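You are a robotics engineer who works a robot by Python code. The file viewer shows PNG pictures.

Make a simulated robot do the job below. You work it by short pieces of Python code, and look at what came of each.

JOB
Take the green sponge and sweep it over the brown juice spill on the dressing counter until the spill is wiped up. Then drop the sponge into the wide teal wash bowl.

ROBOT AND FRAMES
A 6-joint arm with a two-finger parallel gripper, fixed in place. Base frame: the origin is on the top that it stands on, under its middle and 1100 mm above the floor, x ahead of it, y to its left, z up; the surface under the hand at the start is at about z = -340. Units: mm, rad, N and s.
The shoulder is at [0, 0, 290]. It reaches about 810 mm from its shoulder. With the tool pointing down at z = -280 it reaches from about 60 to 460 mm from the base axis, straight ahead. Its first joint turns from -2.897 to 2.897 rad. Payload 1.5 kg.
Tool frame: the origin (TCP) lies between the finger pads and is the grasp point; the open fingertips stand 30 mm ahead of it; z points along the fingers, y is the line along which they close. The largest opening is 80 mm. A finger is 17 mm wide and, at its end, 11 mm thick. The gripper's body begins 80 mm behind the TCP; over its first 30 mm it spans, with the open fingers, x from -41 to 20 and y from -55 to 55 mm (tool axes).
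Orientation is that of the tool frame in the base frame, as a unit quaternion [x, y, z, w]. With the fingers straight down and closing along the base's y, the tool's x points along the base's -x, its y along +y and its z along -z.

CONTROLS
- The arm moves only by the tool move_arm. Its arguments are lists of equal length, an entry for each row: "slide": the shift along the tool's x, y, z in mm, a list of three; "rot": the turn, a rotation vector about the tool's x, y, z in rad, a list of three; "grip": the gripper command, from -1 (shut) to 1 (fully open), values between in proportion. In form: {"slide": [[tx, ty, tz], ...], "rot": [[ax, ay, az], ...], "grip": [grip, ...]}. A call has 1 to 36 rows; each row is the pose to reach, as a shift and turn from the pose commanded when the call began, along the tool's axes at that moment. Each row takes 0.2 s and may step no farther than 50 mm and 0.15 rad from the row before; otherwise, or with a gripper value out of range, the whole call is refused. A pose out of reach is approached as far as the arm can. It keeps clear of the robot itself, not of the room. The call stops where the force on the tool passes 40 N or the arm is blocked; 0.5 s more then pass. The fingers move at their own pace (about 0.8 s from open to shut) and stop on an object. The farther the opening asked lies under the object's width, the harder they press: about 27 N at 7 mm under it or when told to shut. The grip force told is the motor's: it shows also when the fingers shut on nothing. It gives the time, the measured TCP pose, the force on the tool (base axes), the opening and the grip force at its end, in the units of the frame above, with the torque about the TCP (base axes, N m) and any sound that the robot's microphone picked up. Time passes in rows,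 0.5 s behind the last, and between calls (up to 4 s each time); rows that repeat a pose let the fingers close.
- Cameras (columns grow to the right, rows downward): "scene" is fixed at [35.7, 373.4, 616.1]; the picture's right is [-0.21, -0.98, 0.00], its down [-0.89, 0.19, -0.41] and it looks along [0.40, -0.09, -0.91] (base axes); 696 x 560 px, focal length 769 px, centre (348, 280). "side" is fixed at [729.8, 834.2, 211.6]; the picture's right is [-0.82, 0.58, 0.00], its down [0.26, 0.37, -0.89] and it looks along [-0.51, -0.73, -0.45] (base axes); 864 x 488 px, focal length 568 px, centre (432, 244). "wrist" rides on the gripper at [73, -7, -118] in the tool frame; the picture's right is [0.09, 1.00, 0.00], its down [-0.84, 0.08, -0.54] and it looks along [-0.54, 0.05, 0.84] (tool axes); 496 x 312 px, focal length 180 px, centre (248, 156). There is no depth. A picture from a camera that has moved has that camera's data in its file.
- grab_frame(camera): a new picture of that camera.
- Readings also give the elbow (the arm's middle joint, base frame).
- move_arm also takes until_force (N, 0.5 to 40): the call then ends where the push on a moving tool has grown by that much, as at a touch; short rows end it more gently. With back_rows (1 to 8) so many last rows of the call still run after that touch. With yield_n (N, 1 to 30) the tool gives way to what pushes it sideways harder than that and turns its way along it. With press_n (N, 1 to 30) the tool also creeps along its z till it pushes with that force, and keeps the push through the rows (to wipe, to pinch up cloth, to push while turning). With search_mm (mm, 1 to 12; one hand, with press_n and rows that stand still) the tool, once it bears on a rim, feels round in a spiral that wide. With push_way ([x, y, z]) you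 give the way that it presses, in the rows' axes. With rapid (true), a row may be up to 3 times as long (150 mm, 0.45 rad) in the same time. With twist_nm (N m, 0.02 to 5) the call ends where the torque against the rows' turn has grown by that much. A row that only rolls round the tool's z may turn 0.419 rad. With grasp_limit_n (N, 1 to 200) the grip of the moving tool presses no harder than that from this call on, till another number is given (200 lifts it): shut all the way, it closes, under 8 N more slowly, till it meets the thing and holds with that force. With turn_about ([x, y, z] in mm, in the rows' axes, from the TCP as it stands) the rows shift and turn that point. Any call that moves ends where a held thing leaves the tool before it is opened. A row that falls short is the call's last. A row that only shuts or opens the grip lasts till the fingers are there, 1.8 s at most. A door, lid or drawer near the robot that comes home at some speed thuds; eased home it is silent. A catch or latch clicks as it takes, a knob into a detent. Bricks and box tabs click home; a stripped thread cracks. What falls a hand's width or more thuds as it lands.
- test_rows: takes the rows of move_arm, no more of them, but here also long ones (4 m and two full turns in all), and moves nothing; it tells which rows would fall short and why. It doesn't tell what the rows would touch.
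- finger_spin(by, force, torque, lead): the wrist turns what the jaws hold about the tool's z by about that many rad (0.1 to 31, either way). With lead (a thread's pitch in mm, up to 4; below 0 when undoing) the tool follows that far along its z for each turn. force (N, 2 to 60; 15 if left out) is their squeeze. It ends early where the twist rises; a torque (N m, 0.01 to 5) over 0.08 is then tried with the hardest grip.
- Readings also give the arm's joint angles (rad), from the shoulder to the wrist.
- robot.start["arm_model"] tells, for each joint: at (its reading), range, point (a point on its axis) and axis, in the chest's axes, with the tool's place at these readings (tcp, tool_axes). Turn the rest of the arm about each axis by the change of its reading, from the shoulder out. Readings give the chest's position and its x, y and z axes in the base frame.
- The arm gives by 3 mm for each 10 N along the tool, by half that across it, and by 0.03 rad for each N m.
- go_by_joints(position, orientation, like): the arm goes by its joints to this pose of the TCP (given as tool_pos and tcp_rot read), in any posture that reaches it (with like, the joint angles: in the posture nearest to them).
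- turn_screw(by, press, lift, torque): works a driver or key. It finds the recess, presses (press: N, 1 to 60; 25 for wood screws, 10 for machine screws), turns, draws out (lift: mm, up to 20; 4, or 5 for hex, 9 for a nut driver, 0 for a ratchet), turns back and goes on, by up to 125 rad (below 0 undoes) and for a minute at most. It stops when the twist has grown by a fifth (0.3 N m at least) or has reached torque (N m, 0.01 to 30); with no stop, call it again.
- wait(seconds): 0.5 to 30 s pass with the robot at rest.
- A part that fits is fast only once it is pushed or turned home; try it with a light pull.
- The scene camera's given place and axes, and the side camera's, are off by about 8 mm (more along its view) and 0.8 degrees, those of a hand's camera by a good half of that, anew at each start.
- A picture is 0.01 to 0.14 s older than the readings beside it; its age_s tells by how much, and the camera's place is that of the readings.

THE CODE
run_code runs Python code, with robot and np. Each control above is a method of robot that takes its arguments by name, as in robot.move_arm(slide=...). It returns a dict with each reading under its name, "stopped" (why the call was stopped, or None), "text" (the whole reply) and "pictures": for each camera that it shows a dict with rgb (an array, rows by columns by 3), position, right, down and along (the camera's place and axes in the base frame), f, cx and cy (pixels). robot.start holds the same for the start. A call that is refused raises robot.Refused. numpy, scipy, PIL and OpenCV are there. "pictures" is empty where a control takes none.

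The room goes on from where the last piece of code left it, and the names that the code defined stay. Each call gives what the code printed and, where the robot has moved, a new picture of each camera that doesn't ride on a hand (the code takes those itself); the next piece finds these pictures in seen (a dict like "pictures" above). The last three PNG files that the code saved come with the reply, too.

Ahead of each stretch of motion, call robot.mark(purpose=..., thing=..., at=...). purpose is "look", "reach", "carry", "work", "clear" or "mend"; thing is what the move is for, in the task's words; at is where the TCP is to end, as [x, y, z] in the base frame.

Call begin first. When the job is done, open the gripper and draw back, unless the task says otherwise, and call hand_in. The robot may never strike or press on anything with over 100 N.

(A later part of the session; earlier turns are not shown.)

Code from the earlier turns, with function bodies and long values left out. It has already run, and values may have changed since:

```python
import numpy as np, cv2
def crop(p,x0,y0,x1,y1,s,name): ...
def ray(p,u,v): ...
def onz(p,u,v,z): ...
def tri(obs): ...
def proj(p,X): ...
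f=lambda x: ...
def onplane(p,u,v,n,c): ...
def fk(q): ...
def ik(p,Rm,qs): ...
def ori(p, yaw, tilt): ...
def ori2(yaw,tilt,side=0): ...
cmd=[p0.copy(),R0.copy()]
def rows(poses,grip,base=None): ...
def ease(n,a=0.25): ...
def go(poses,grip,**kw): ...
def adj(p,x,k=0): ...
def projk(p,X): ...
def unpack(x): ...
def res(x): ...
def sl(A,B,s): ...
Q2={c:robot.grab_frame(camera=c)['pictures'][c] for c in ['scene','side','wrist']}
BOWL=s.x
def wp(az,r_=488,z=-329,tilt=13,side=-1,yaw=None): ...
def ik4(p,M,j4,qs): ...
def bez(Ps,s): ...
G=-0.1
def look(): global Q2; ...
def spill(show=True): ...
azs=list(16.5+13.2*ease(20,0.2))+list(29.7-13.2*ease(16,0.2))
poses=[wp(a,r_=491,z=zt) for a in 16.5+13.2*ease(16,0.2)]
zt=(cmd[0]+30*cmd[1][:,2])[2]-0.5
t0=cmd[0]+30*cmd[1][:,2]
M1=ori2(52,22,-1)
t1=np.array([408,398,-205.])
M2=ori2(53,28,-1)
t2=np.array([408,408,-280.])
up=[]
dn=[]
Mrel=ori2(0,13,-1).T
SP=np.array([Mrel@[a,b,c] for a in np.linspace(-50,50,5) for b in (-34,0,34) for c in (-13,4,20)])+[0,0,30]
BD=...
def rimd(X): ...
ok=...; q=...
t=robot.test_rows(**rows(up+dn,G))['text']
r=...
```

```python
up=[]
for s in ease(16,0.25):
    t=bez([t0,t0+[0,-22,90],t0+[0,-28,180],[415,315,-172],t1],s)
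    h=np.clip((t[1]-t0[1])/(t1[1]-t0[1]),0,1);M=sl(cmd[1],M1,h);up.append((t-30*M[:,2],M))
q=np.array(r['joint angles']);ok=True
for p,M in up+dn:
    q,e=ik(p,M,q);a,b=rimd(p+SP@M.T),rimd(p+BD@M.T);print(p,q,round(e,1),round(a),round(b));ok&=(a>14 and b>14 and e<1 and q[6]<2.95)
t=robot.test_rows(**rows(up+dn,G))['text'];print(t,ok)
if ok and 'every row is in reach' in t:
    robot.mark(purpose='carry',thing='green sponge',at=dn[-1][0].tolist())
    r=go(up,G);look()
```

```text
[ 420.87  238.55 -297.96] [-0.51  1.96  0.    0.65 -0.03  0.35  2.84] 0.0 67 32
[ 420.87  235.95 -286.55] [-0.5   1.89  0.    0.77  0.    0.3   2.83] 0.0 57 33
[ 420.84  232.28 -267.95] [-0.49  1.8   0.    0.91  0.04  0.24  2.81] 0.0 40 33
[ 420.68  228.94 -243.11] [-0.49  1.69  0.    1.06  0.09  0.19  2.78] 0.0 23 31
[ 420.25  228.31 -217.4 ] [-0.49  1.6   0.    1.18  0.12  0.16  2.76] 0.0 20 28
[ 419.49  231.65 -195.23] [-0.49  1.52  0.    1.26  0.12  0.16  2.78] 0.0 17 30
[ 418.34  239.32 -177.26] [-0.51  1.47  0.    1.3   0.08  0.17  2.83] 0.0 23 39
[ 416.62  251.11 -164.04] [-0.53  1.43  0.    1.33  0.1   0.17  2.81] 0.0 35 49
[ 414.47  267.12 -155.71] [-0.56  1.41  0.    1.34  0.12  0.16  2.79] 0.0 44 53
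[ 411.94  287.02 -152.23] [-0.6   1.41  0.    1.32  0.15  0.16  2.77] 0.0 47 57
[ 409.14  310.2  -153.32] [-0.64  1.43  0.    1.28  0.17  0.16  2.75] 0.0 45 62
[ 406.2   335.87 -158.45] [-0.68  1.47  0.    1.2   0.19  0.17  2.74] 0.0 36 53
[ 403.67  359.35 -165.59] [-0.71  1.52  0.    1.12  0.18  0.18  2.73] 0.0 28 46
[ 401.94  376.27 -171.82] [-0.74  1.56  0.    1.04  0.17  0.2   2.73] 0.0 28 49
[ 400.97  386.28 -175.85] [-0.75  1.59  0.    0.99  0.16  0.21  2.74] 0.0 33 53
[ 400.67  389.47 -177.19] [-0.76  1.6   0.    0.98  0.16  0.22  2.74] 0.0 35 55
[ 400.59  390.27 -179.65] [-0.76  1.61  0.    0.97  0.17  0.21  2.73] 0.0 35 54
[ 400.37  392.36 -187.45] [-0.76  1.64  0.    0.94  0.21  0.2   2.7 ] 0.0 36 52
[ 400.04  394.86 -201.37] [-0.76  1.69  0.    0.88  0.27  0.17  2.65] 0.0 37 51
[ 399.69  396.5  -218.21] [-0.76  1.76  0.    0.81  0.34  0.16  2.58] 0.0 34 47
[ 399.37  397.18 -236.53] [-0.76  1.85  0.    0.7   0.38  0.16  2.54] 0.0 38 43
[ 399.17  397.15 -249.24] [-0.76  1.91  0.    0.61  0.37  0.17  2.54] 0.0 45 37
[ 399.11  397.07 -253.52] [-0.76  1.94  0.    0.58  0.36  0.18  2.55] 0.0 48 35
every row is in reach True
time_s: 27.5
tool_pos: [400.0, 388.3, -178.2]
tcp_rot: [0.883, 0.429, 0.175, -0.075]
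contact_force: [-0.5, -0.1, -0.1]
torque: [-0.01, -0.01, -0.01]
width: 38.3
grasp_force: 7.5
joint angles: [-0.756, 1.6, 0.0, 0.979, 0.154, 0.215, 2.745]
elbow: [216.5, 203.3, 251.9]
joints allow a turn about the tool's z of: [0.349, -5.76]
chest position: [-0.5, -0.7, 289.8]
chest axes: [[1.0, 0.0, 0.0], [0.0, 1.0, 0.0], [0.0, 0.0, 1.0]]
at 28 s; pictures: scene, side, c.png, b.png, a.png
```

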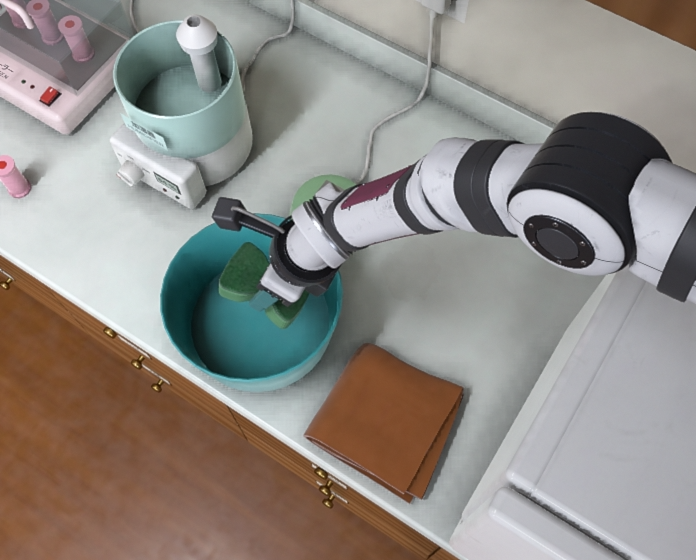

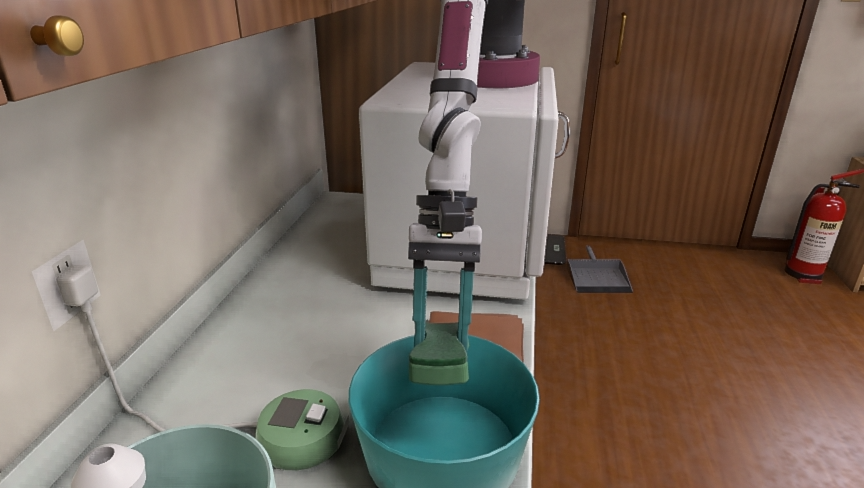

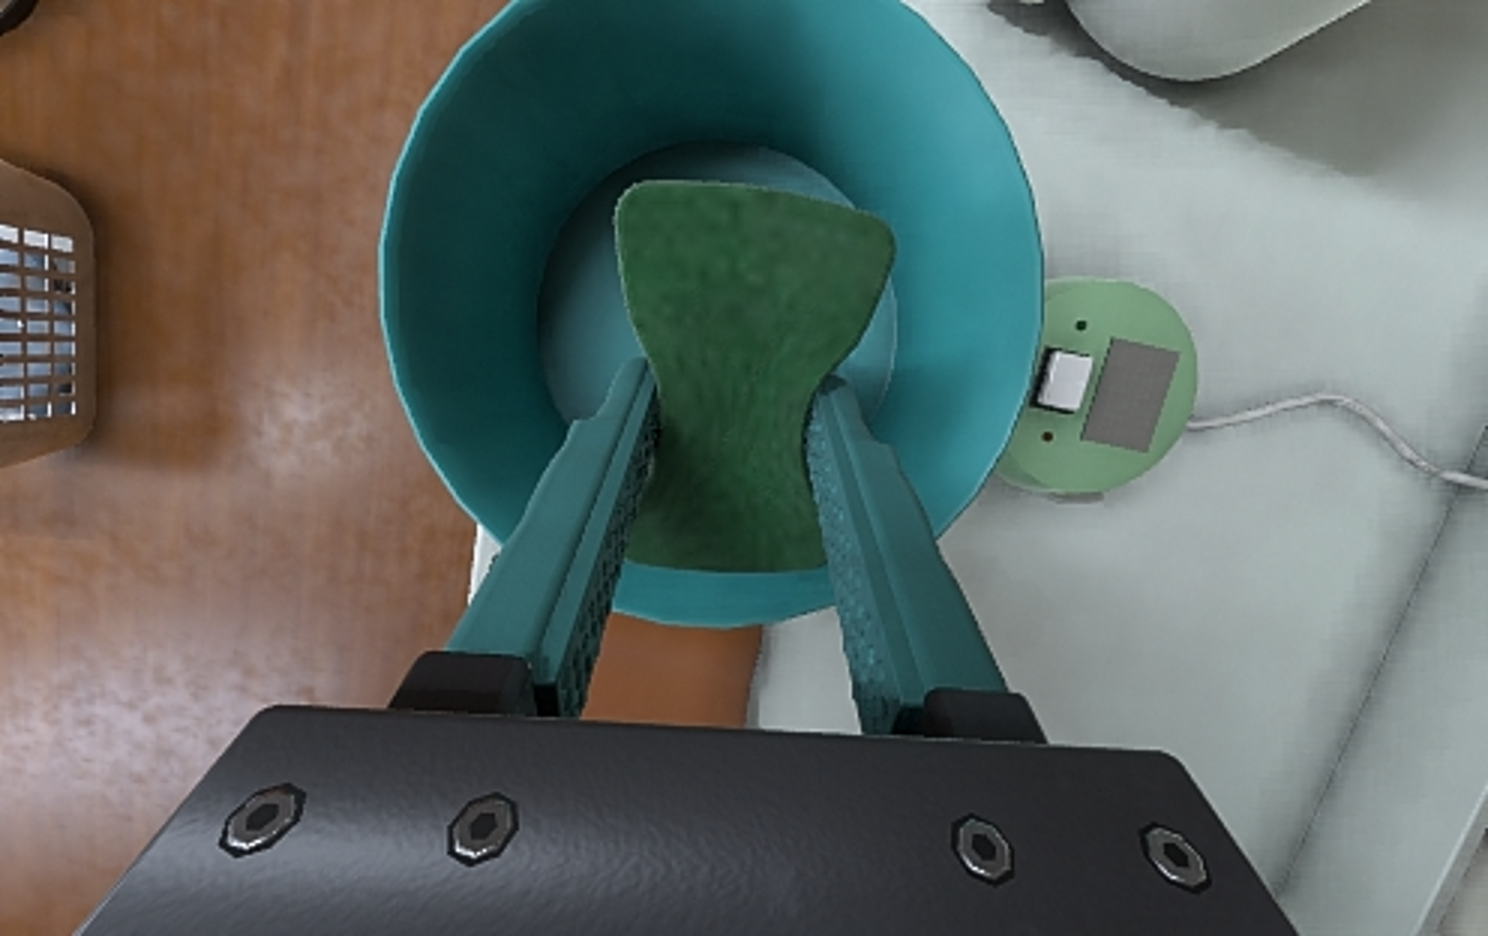

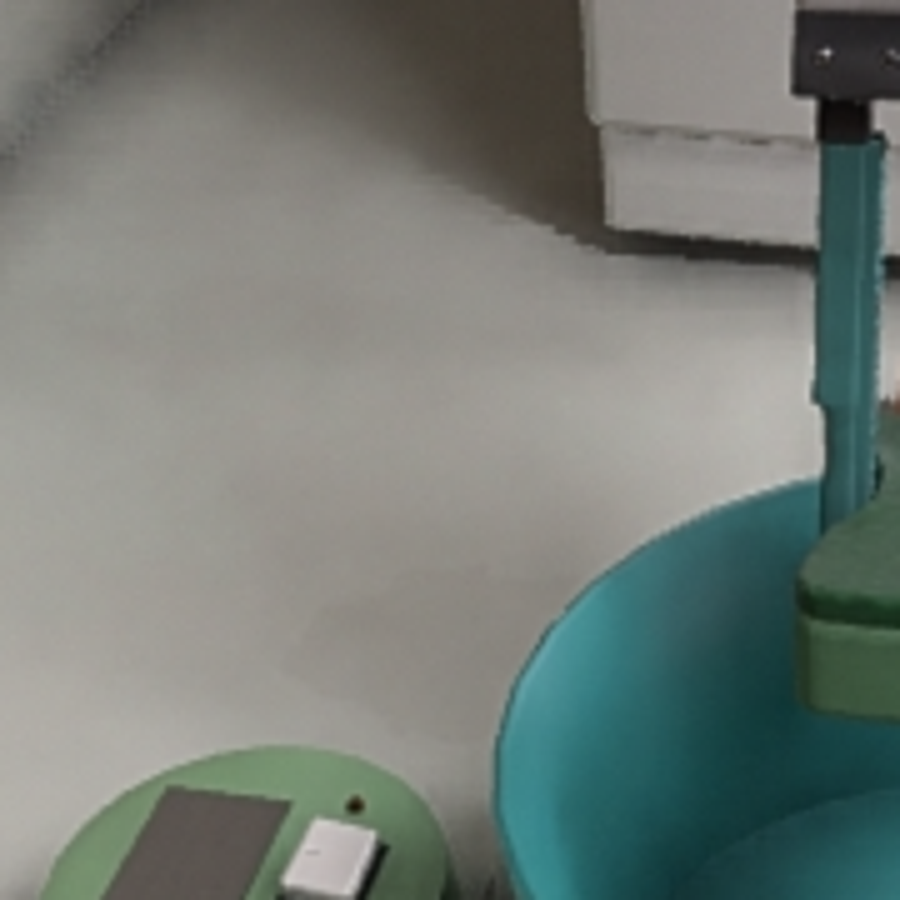

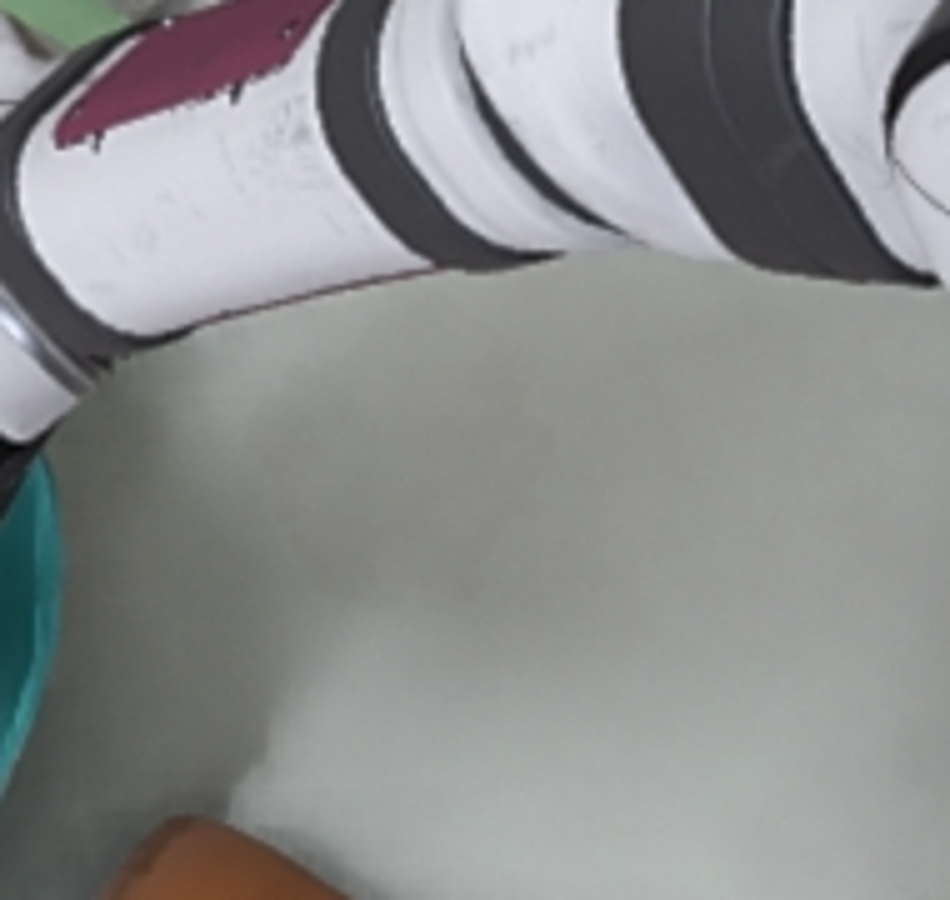

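```python
robot.mark(purpose='carry',thing='green sponge',at=dn[-1][0].tolist())
r=go(dn+[dn[-1]],[G]*len(dn)+[1])
Q3=robot.grab_frame(camera='wrist')['pictures']['wrist'];crop(Q3,0,0,496,312,2,'c.png')
```

```text
time_s: 29.8
tool_pos: [398.7, 396.6, -254.2]
tcp_rot: [0.87, 0.432, 0.218, -0.099]
contact_force: [-1.2, -0.4, 0.4]
torque: [-0.01, 0.01, 0.0]
width: 80.1
grasp_force: 0.1
joint angles: [-0.757, 1.941, 0.0, 0.574, 0.354, 0.18, 2.552]
elbow: [196.1, 184.9, 153.0]
joints allow a turn about the tool's z of: [0.524, -5.585]
chest position: [-0.5, -0.7, 289.8]
chest axes: [[1.0, 0.0, 0.0], [0.0, 1.0, 0.0], [0.0, 0.0, 1.0]]
at 30 s; pictures: scene, side, c.png
```

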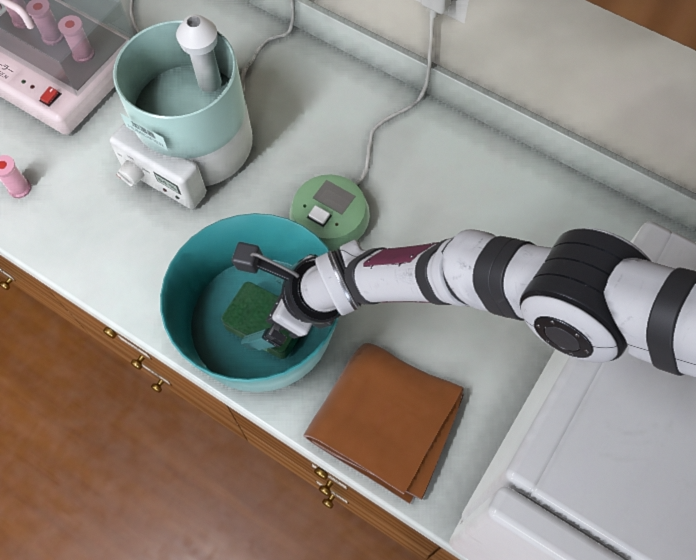

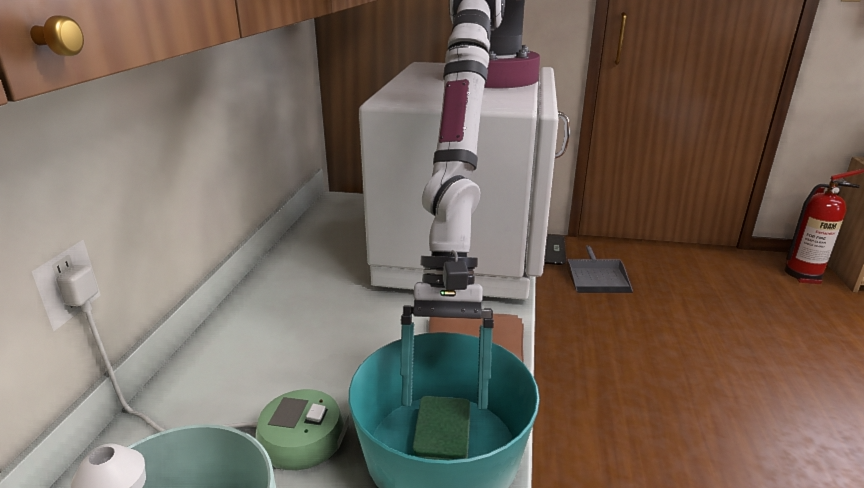

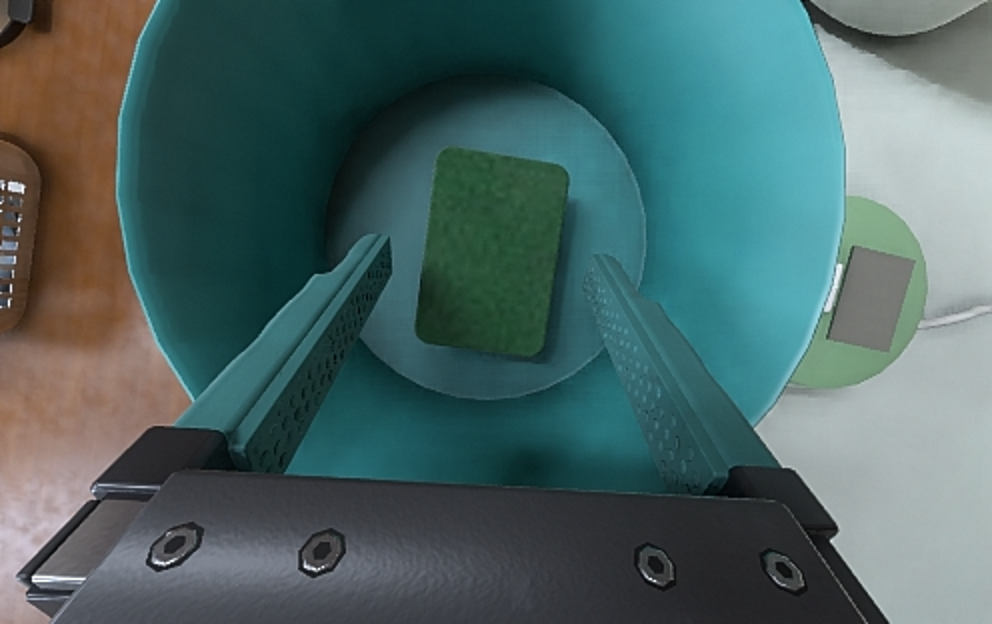

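```python
pf=np.array([372,370,-85.]);Mf=ori2(53,16,-1)
poses=[(cmd[0]+(pf-cmd[0])*s,sl(cmd[1],Mf,1-(1-s)**2)) for s in ease(9,0.3)]
q=np.array(r['joint angles'])
for p,M in poses:
    q,e=ik(p,M,q);print(q,round(rimd(p+BD@M.T)))
t=robot.test_rows(**rows(poses,1))['text'];print(t)
if 'every row is in reach' in t:
    robot.mark(purpose='clear',thing='green sponge',at=pf.tolist())
    r=go(poses,1);look()
```

```text
[-0.76  1.9   0.    0.62  0.35  0.17  2.56] 36
[-0.76  1.82  0.    0.74  0.3   0.18  2.61] 40
[-0.77  1.7   0.    0.88  0.21  0.2   2.69] 43
[-0.77  1.59  0.    1.    0.12  0.23  2.76] 46
[-0.77  1.49  0.    1.11  0.07  0.26  2.8 ] 63
[-0.77  1.4   0.    1.21  0.04  0.28  2.82] 85
[-0.77  1.31  0.    1.29  0.03  0.3   2.82] 107
[-0.77  1.26  0.    1.34  0.02  0.3   2.83] 120
[-0.77  1.25  0.    1.36  0.02  0.3   2.83] 125
every row is in reach
time_s: 32.0
tool_pos: [370.5, 367.5, -87.0]
tcp_rot: [0.886, 0.443, 0.129, -0.054]
contact_force: [-0.4, -0.1, 0.1]
torque: [0.0, -0.01, -0.02]
width: 80.1
grasp_force: 0.0
joint angles: [-0.771, 1.246, 0.0, 1.37, 0.026, 0.286, 2.824]
elbow: [212.9, 202.8, 357.3]
joints allow a turn about the tool's z of: [0.175, -5.76]
chest position: [-0.5, -0.7, 289.8]
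chest axes: [[1.0, 0.0, 0.0], [0.0, 1.0, 0.0], [0.0, 0.0, 1.0]]
at 32 s; pictures: scene, side, c.png, b.png, a.png
```

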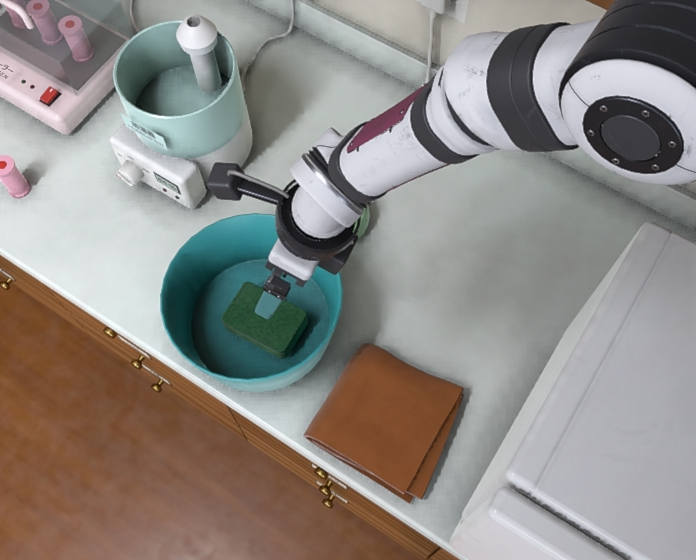

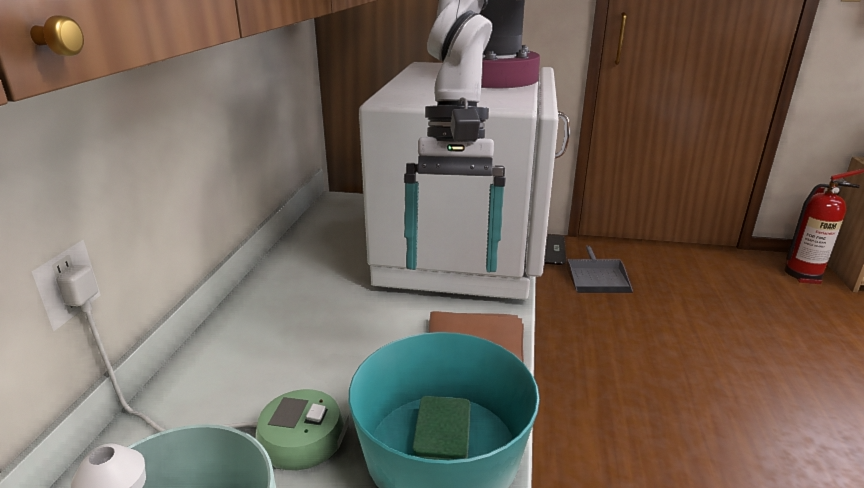

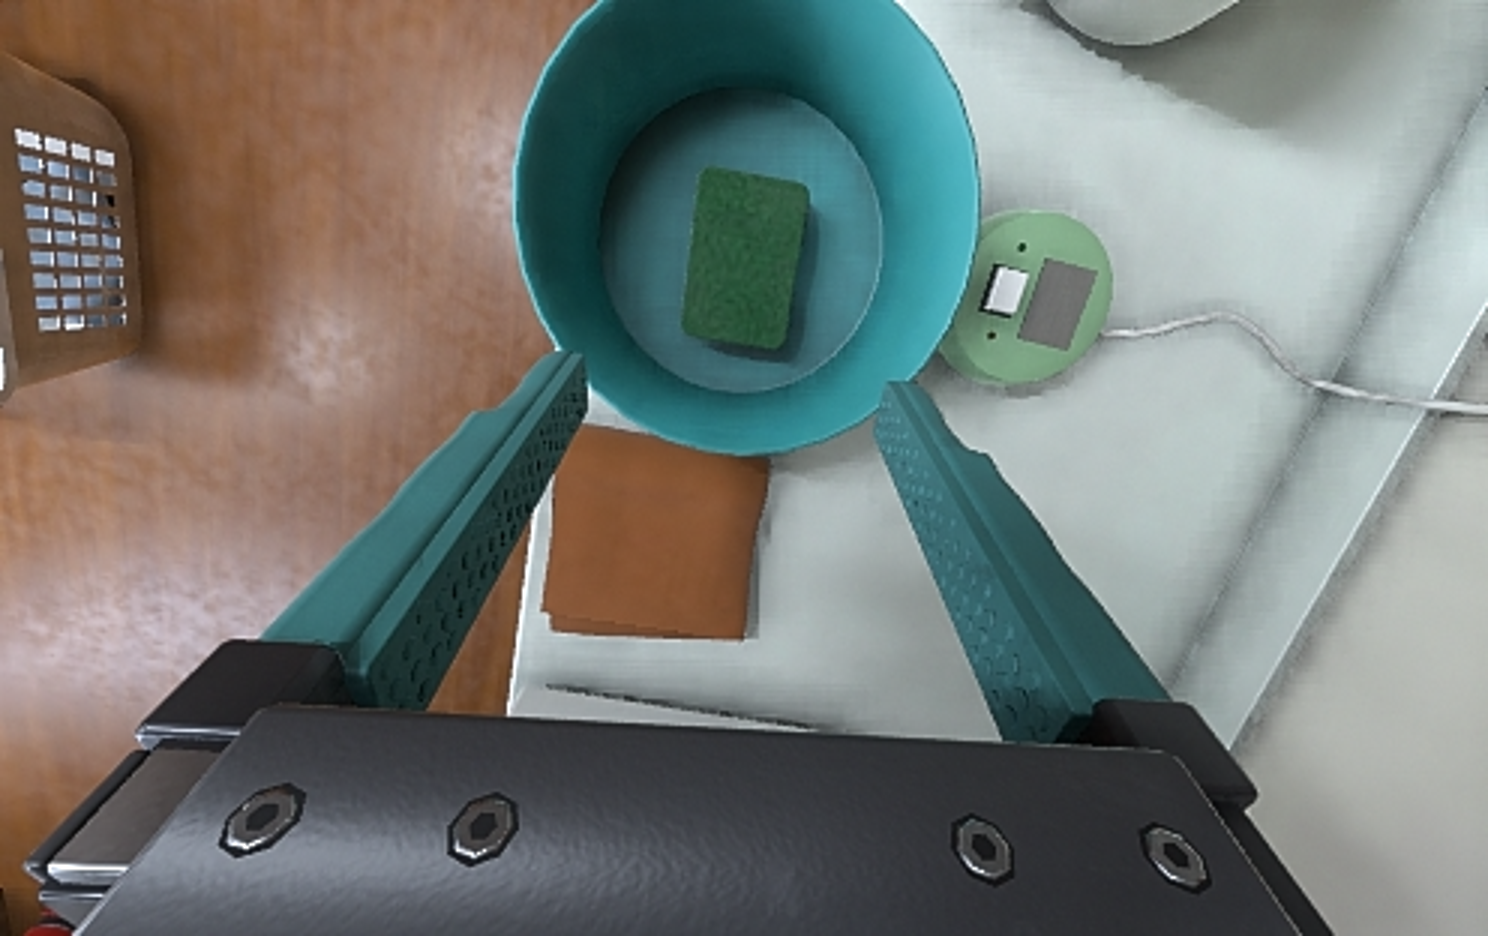

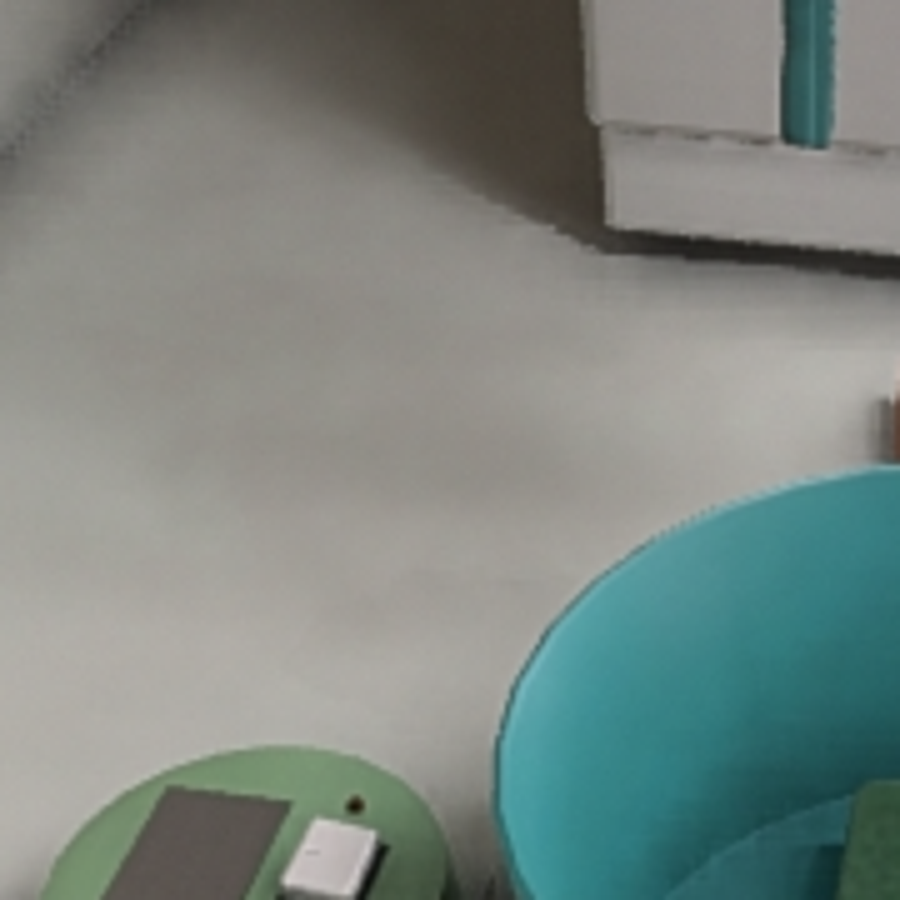

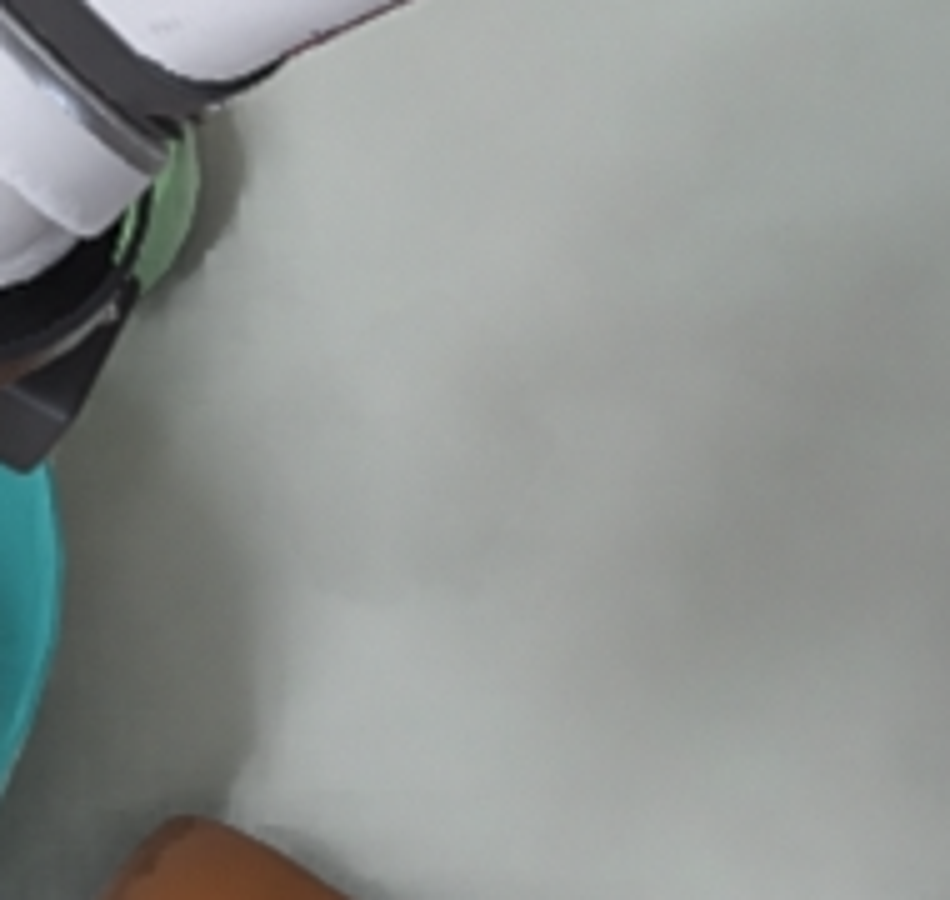

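Request:
hand_in()

```text
Handed in.
```

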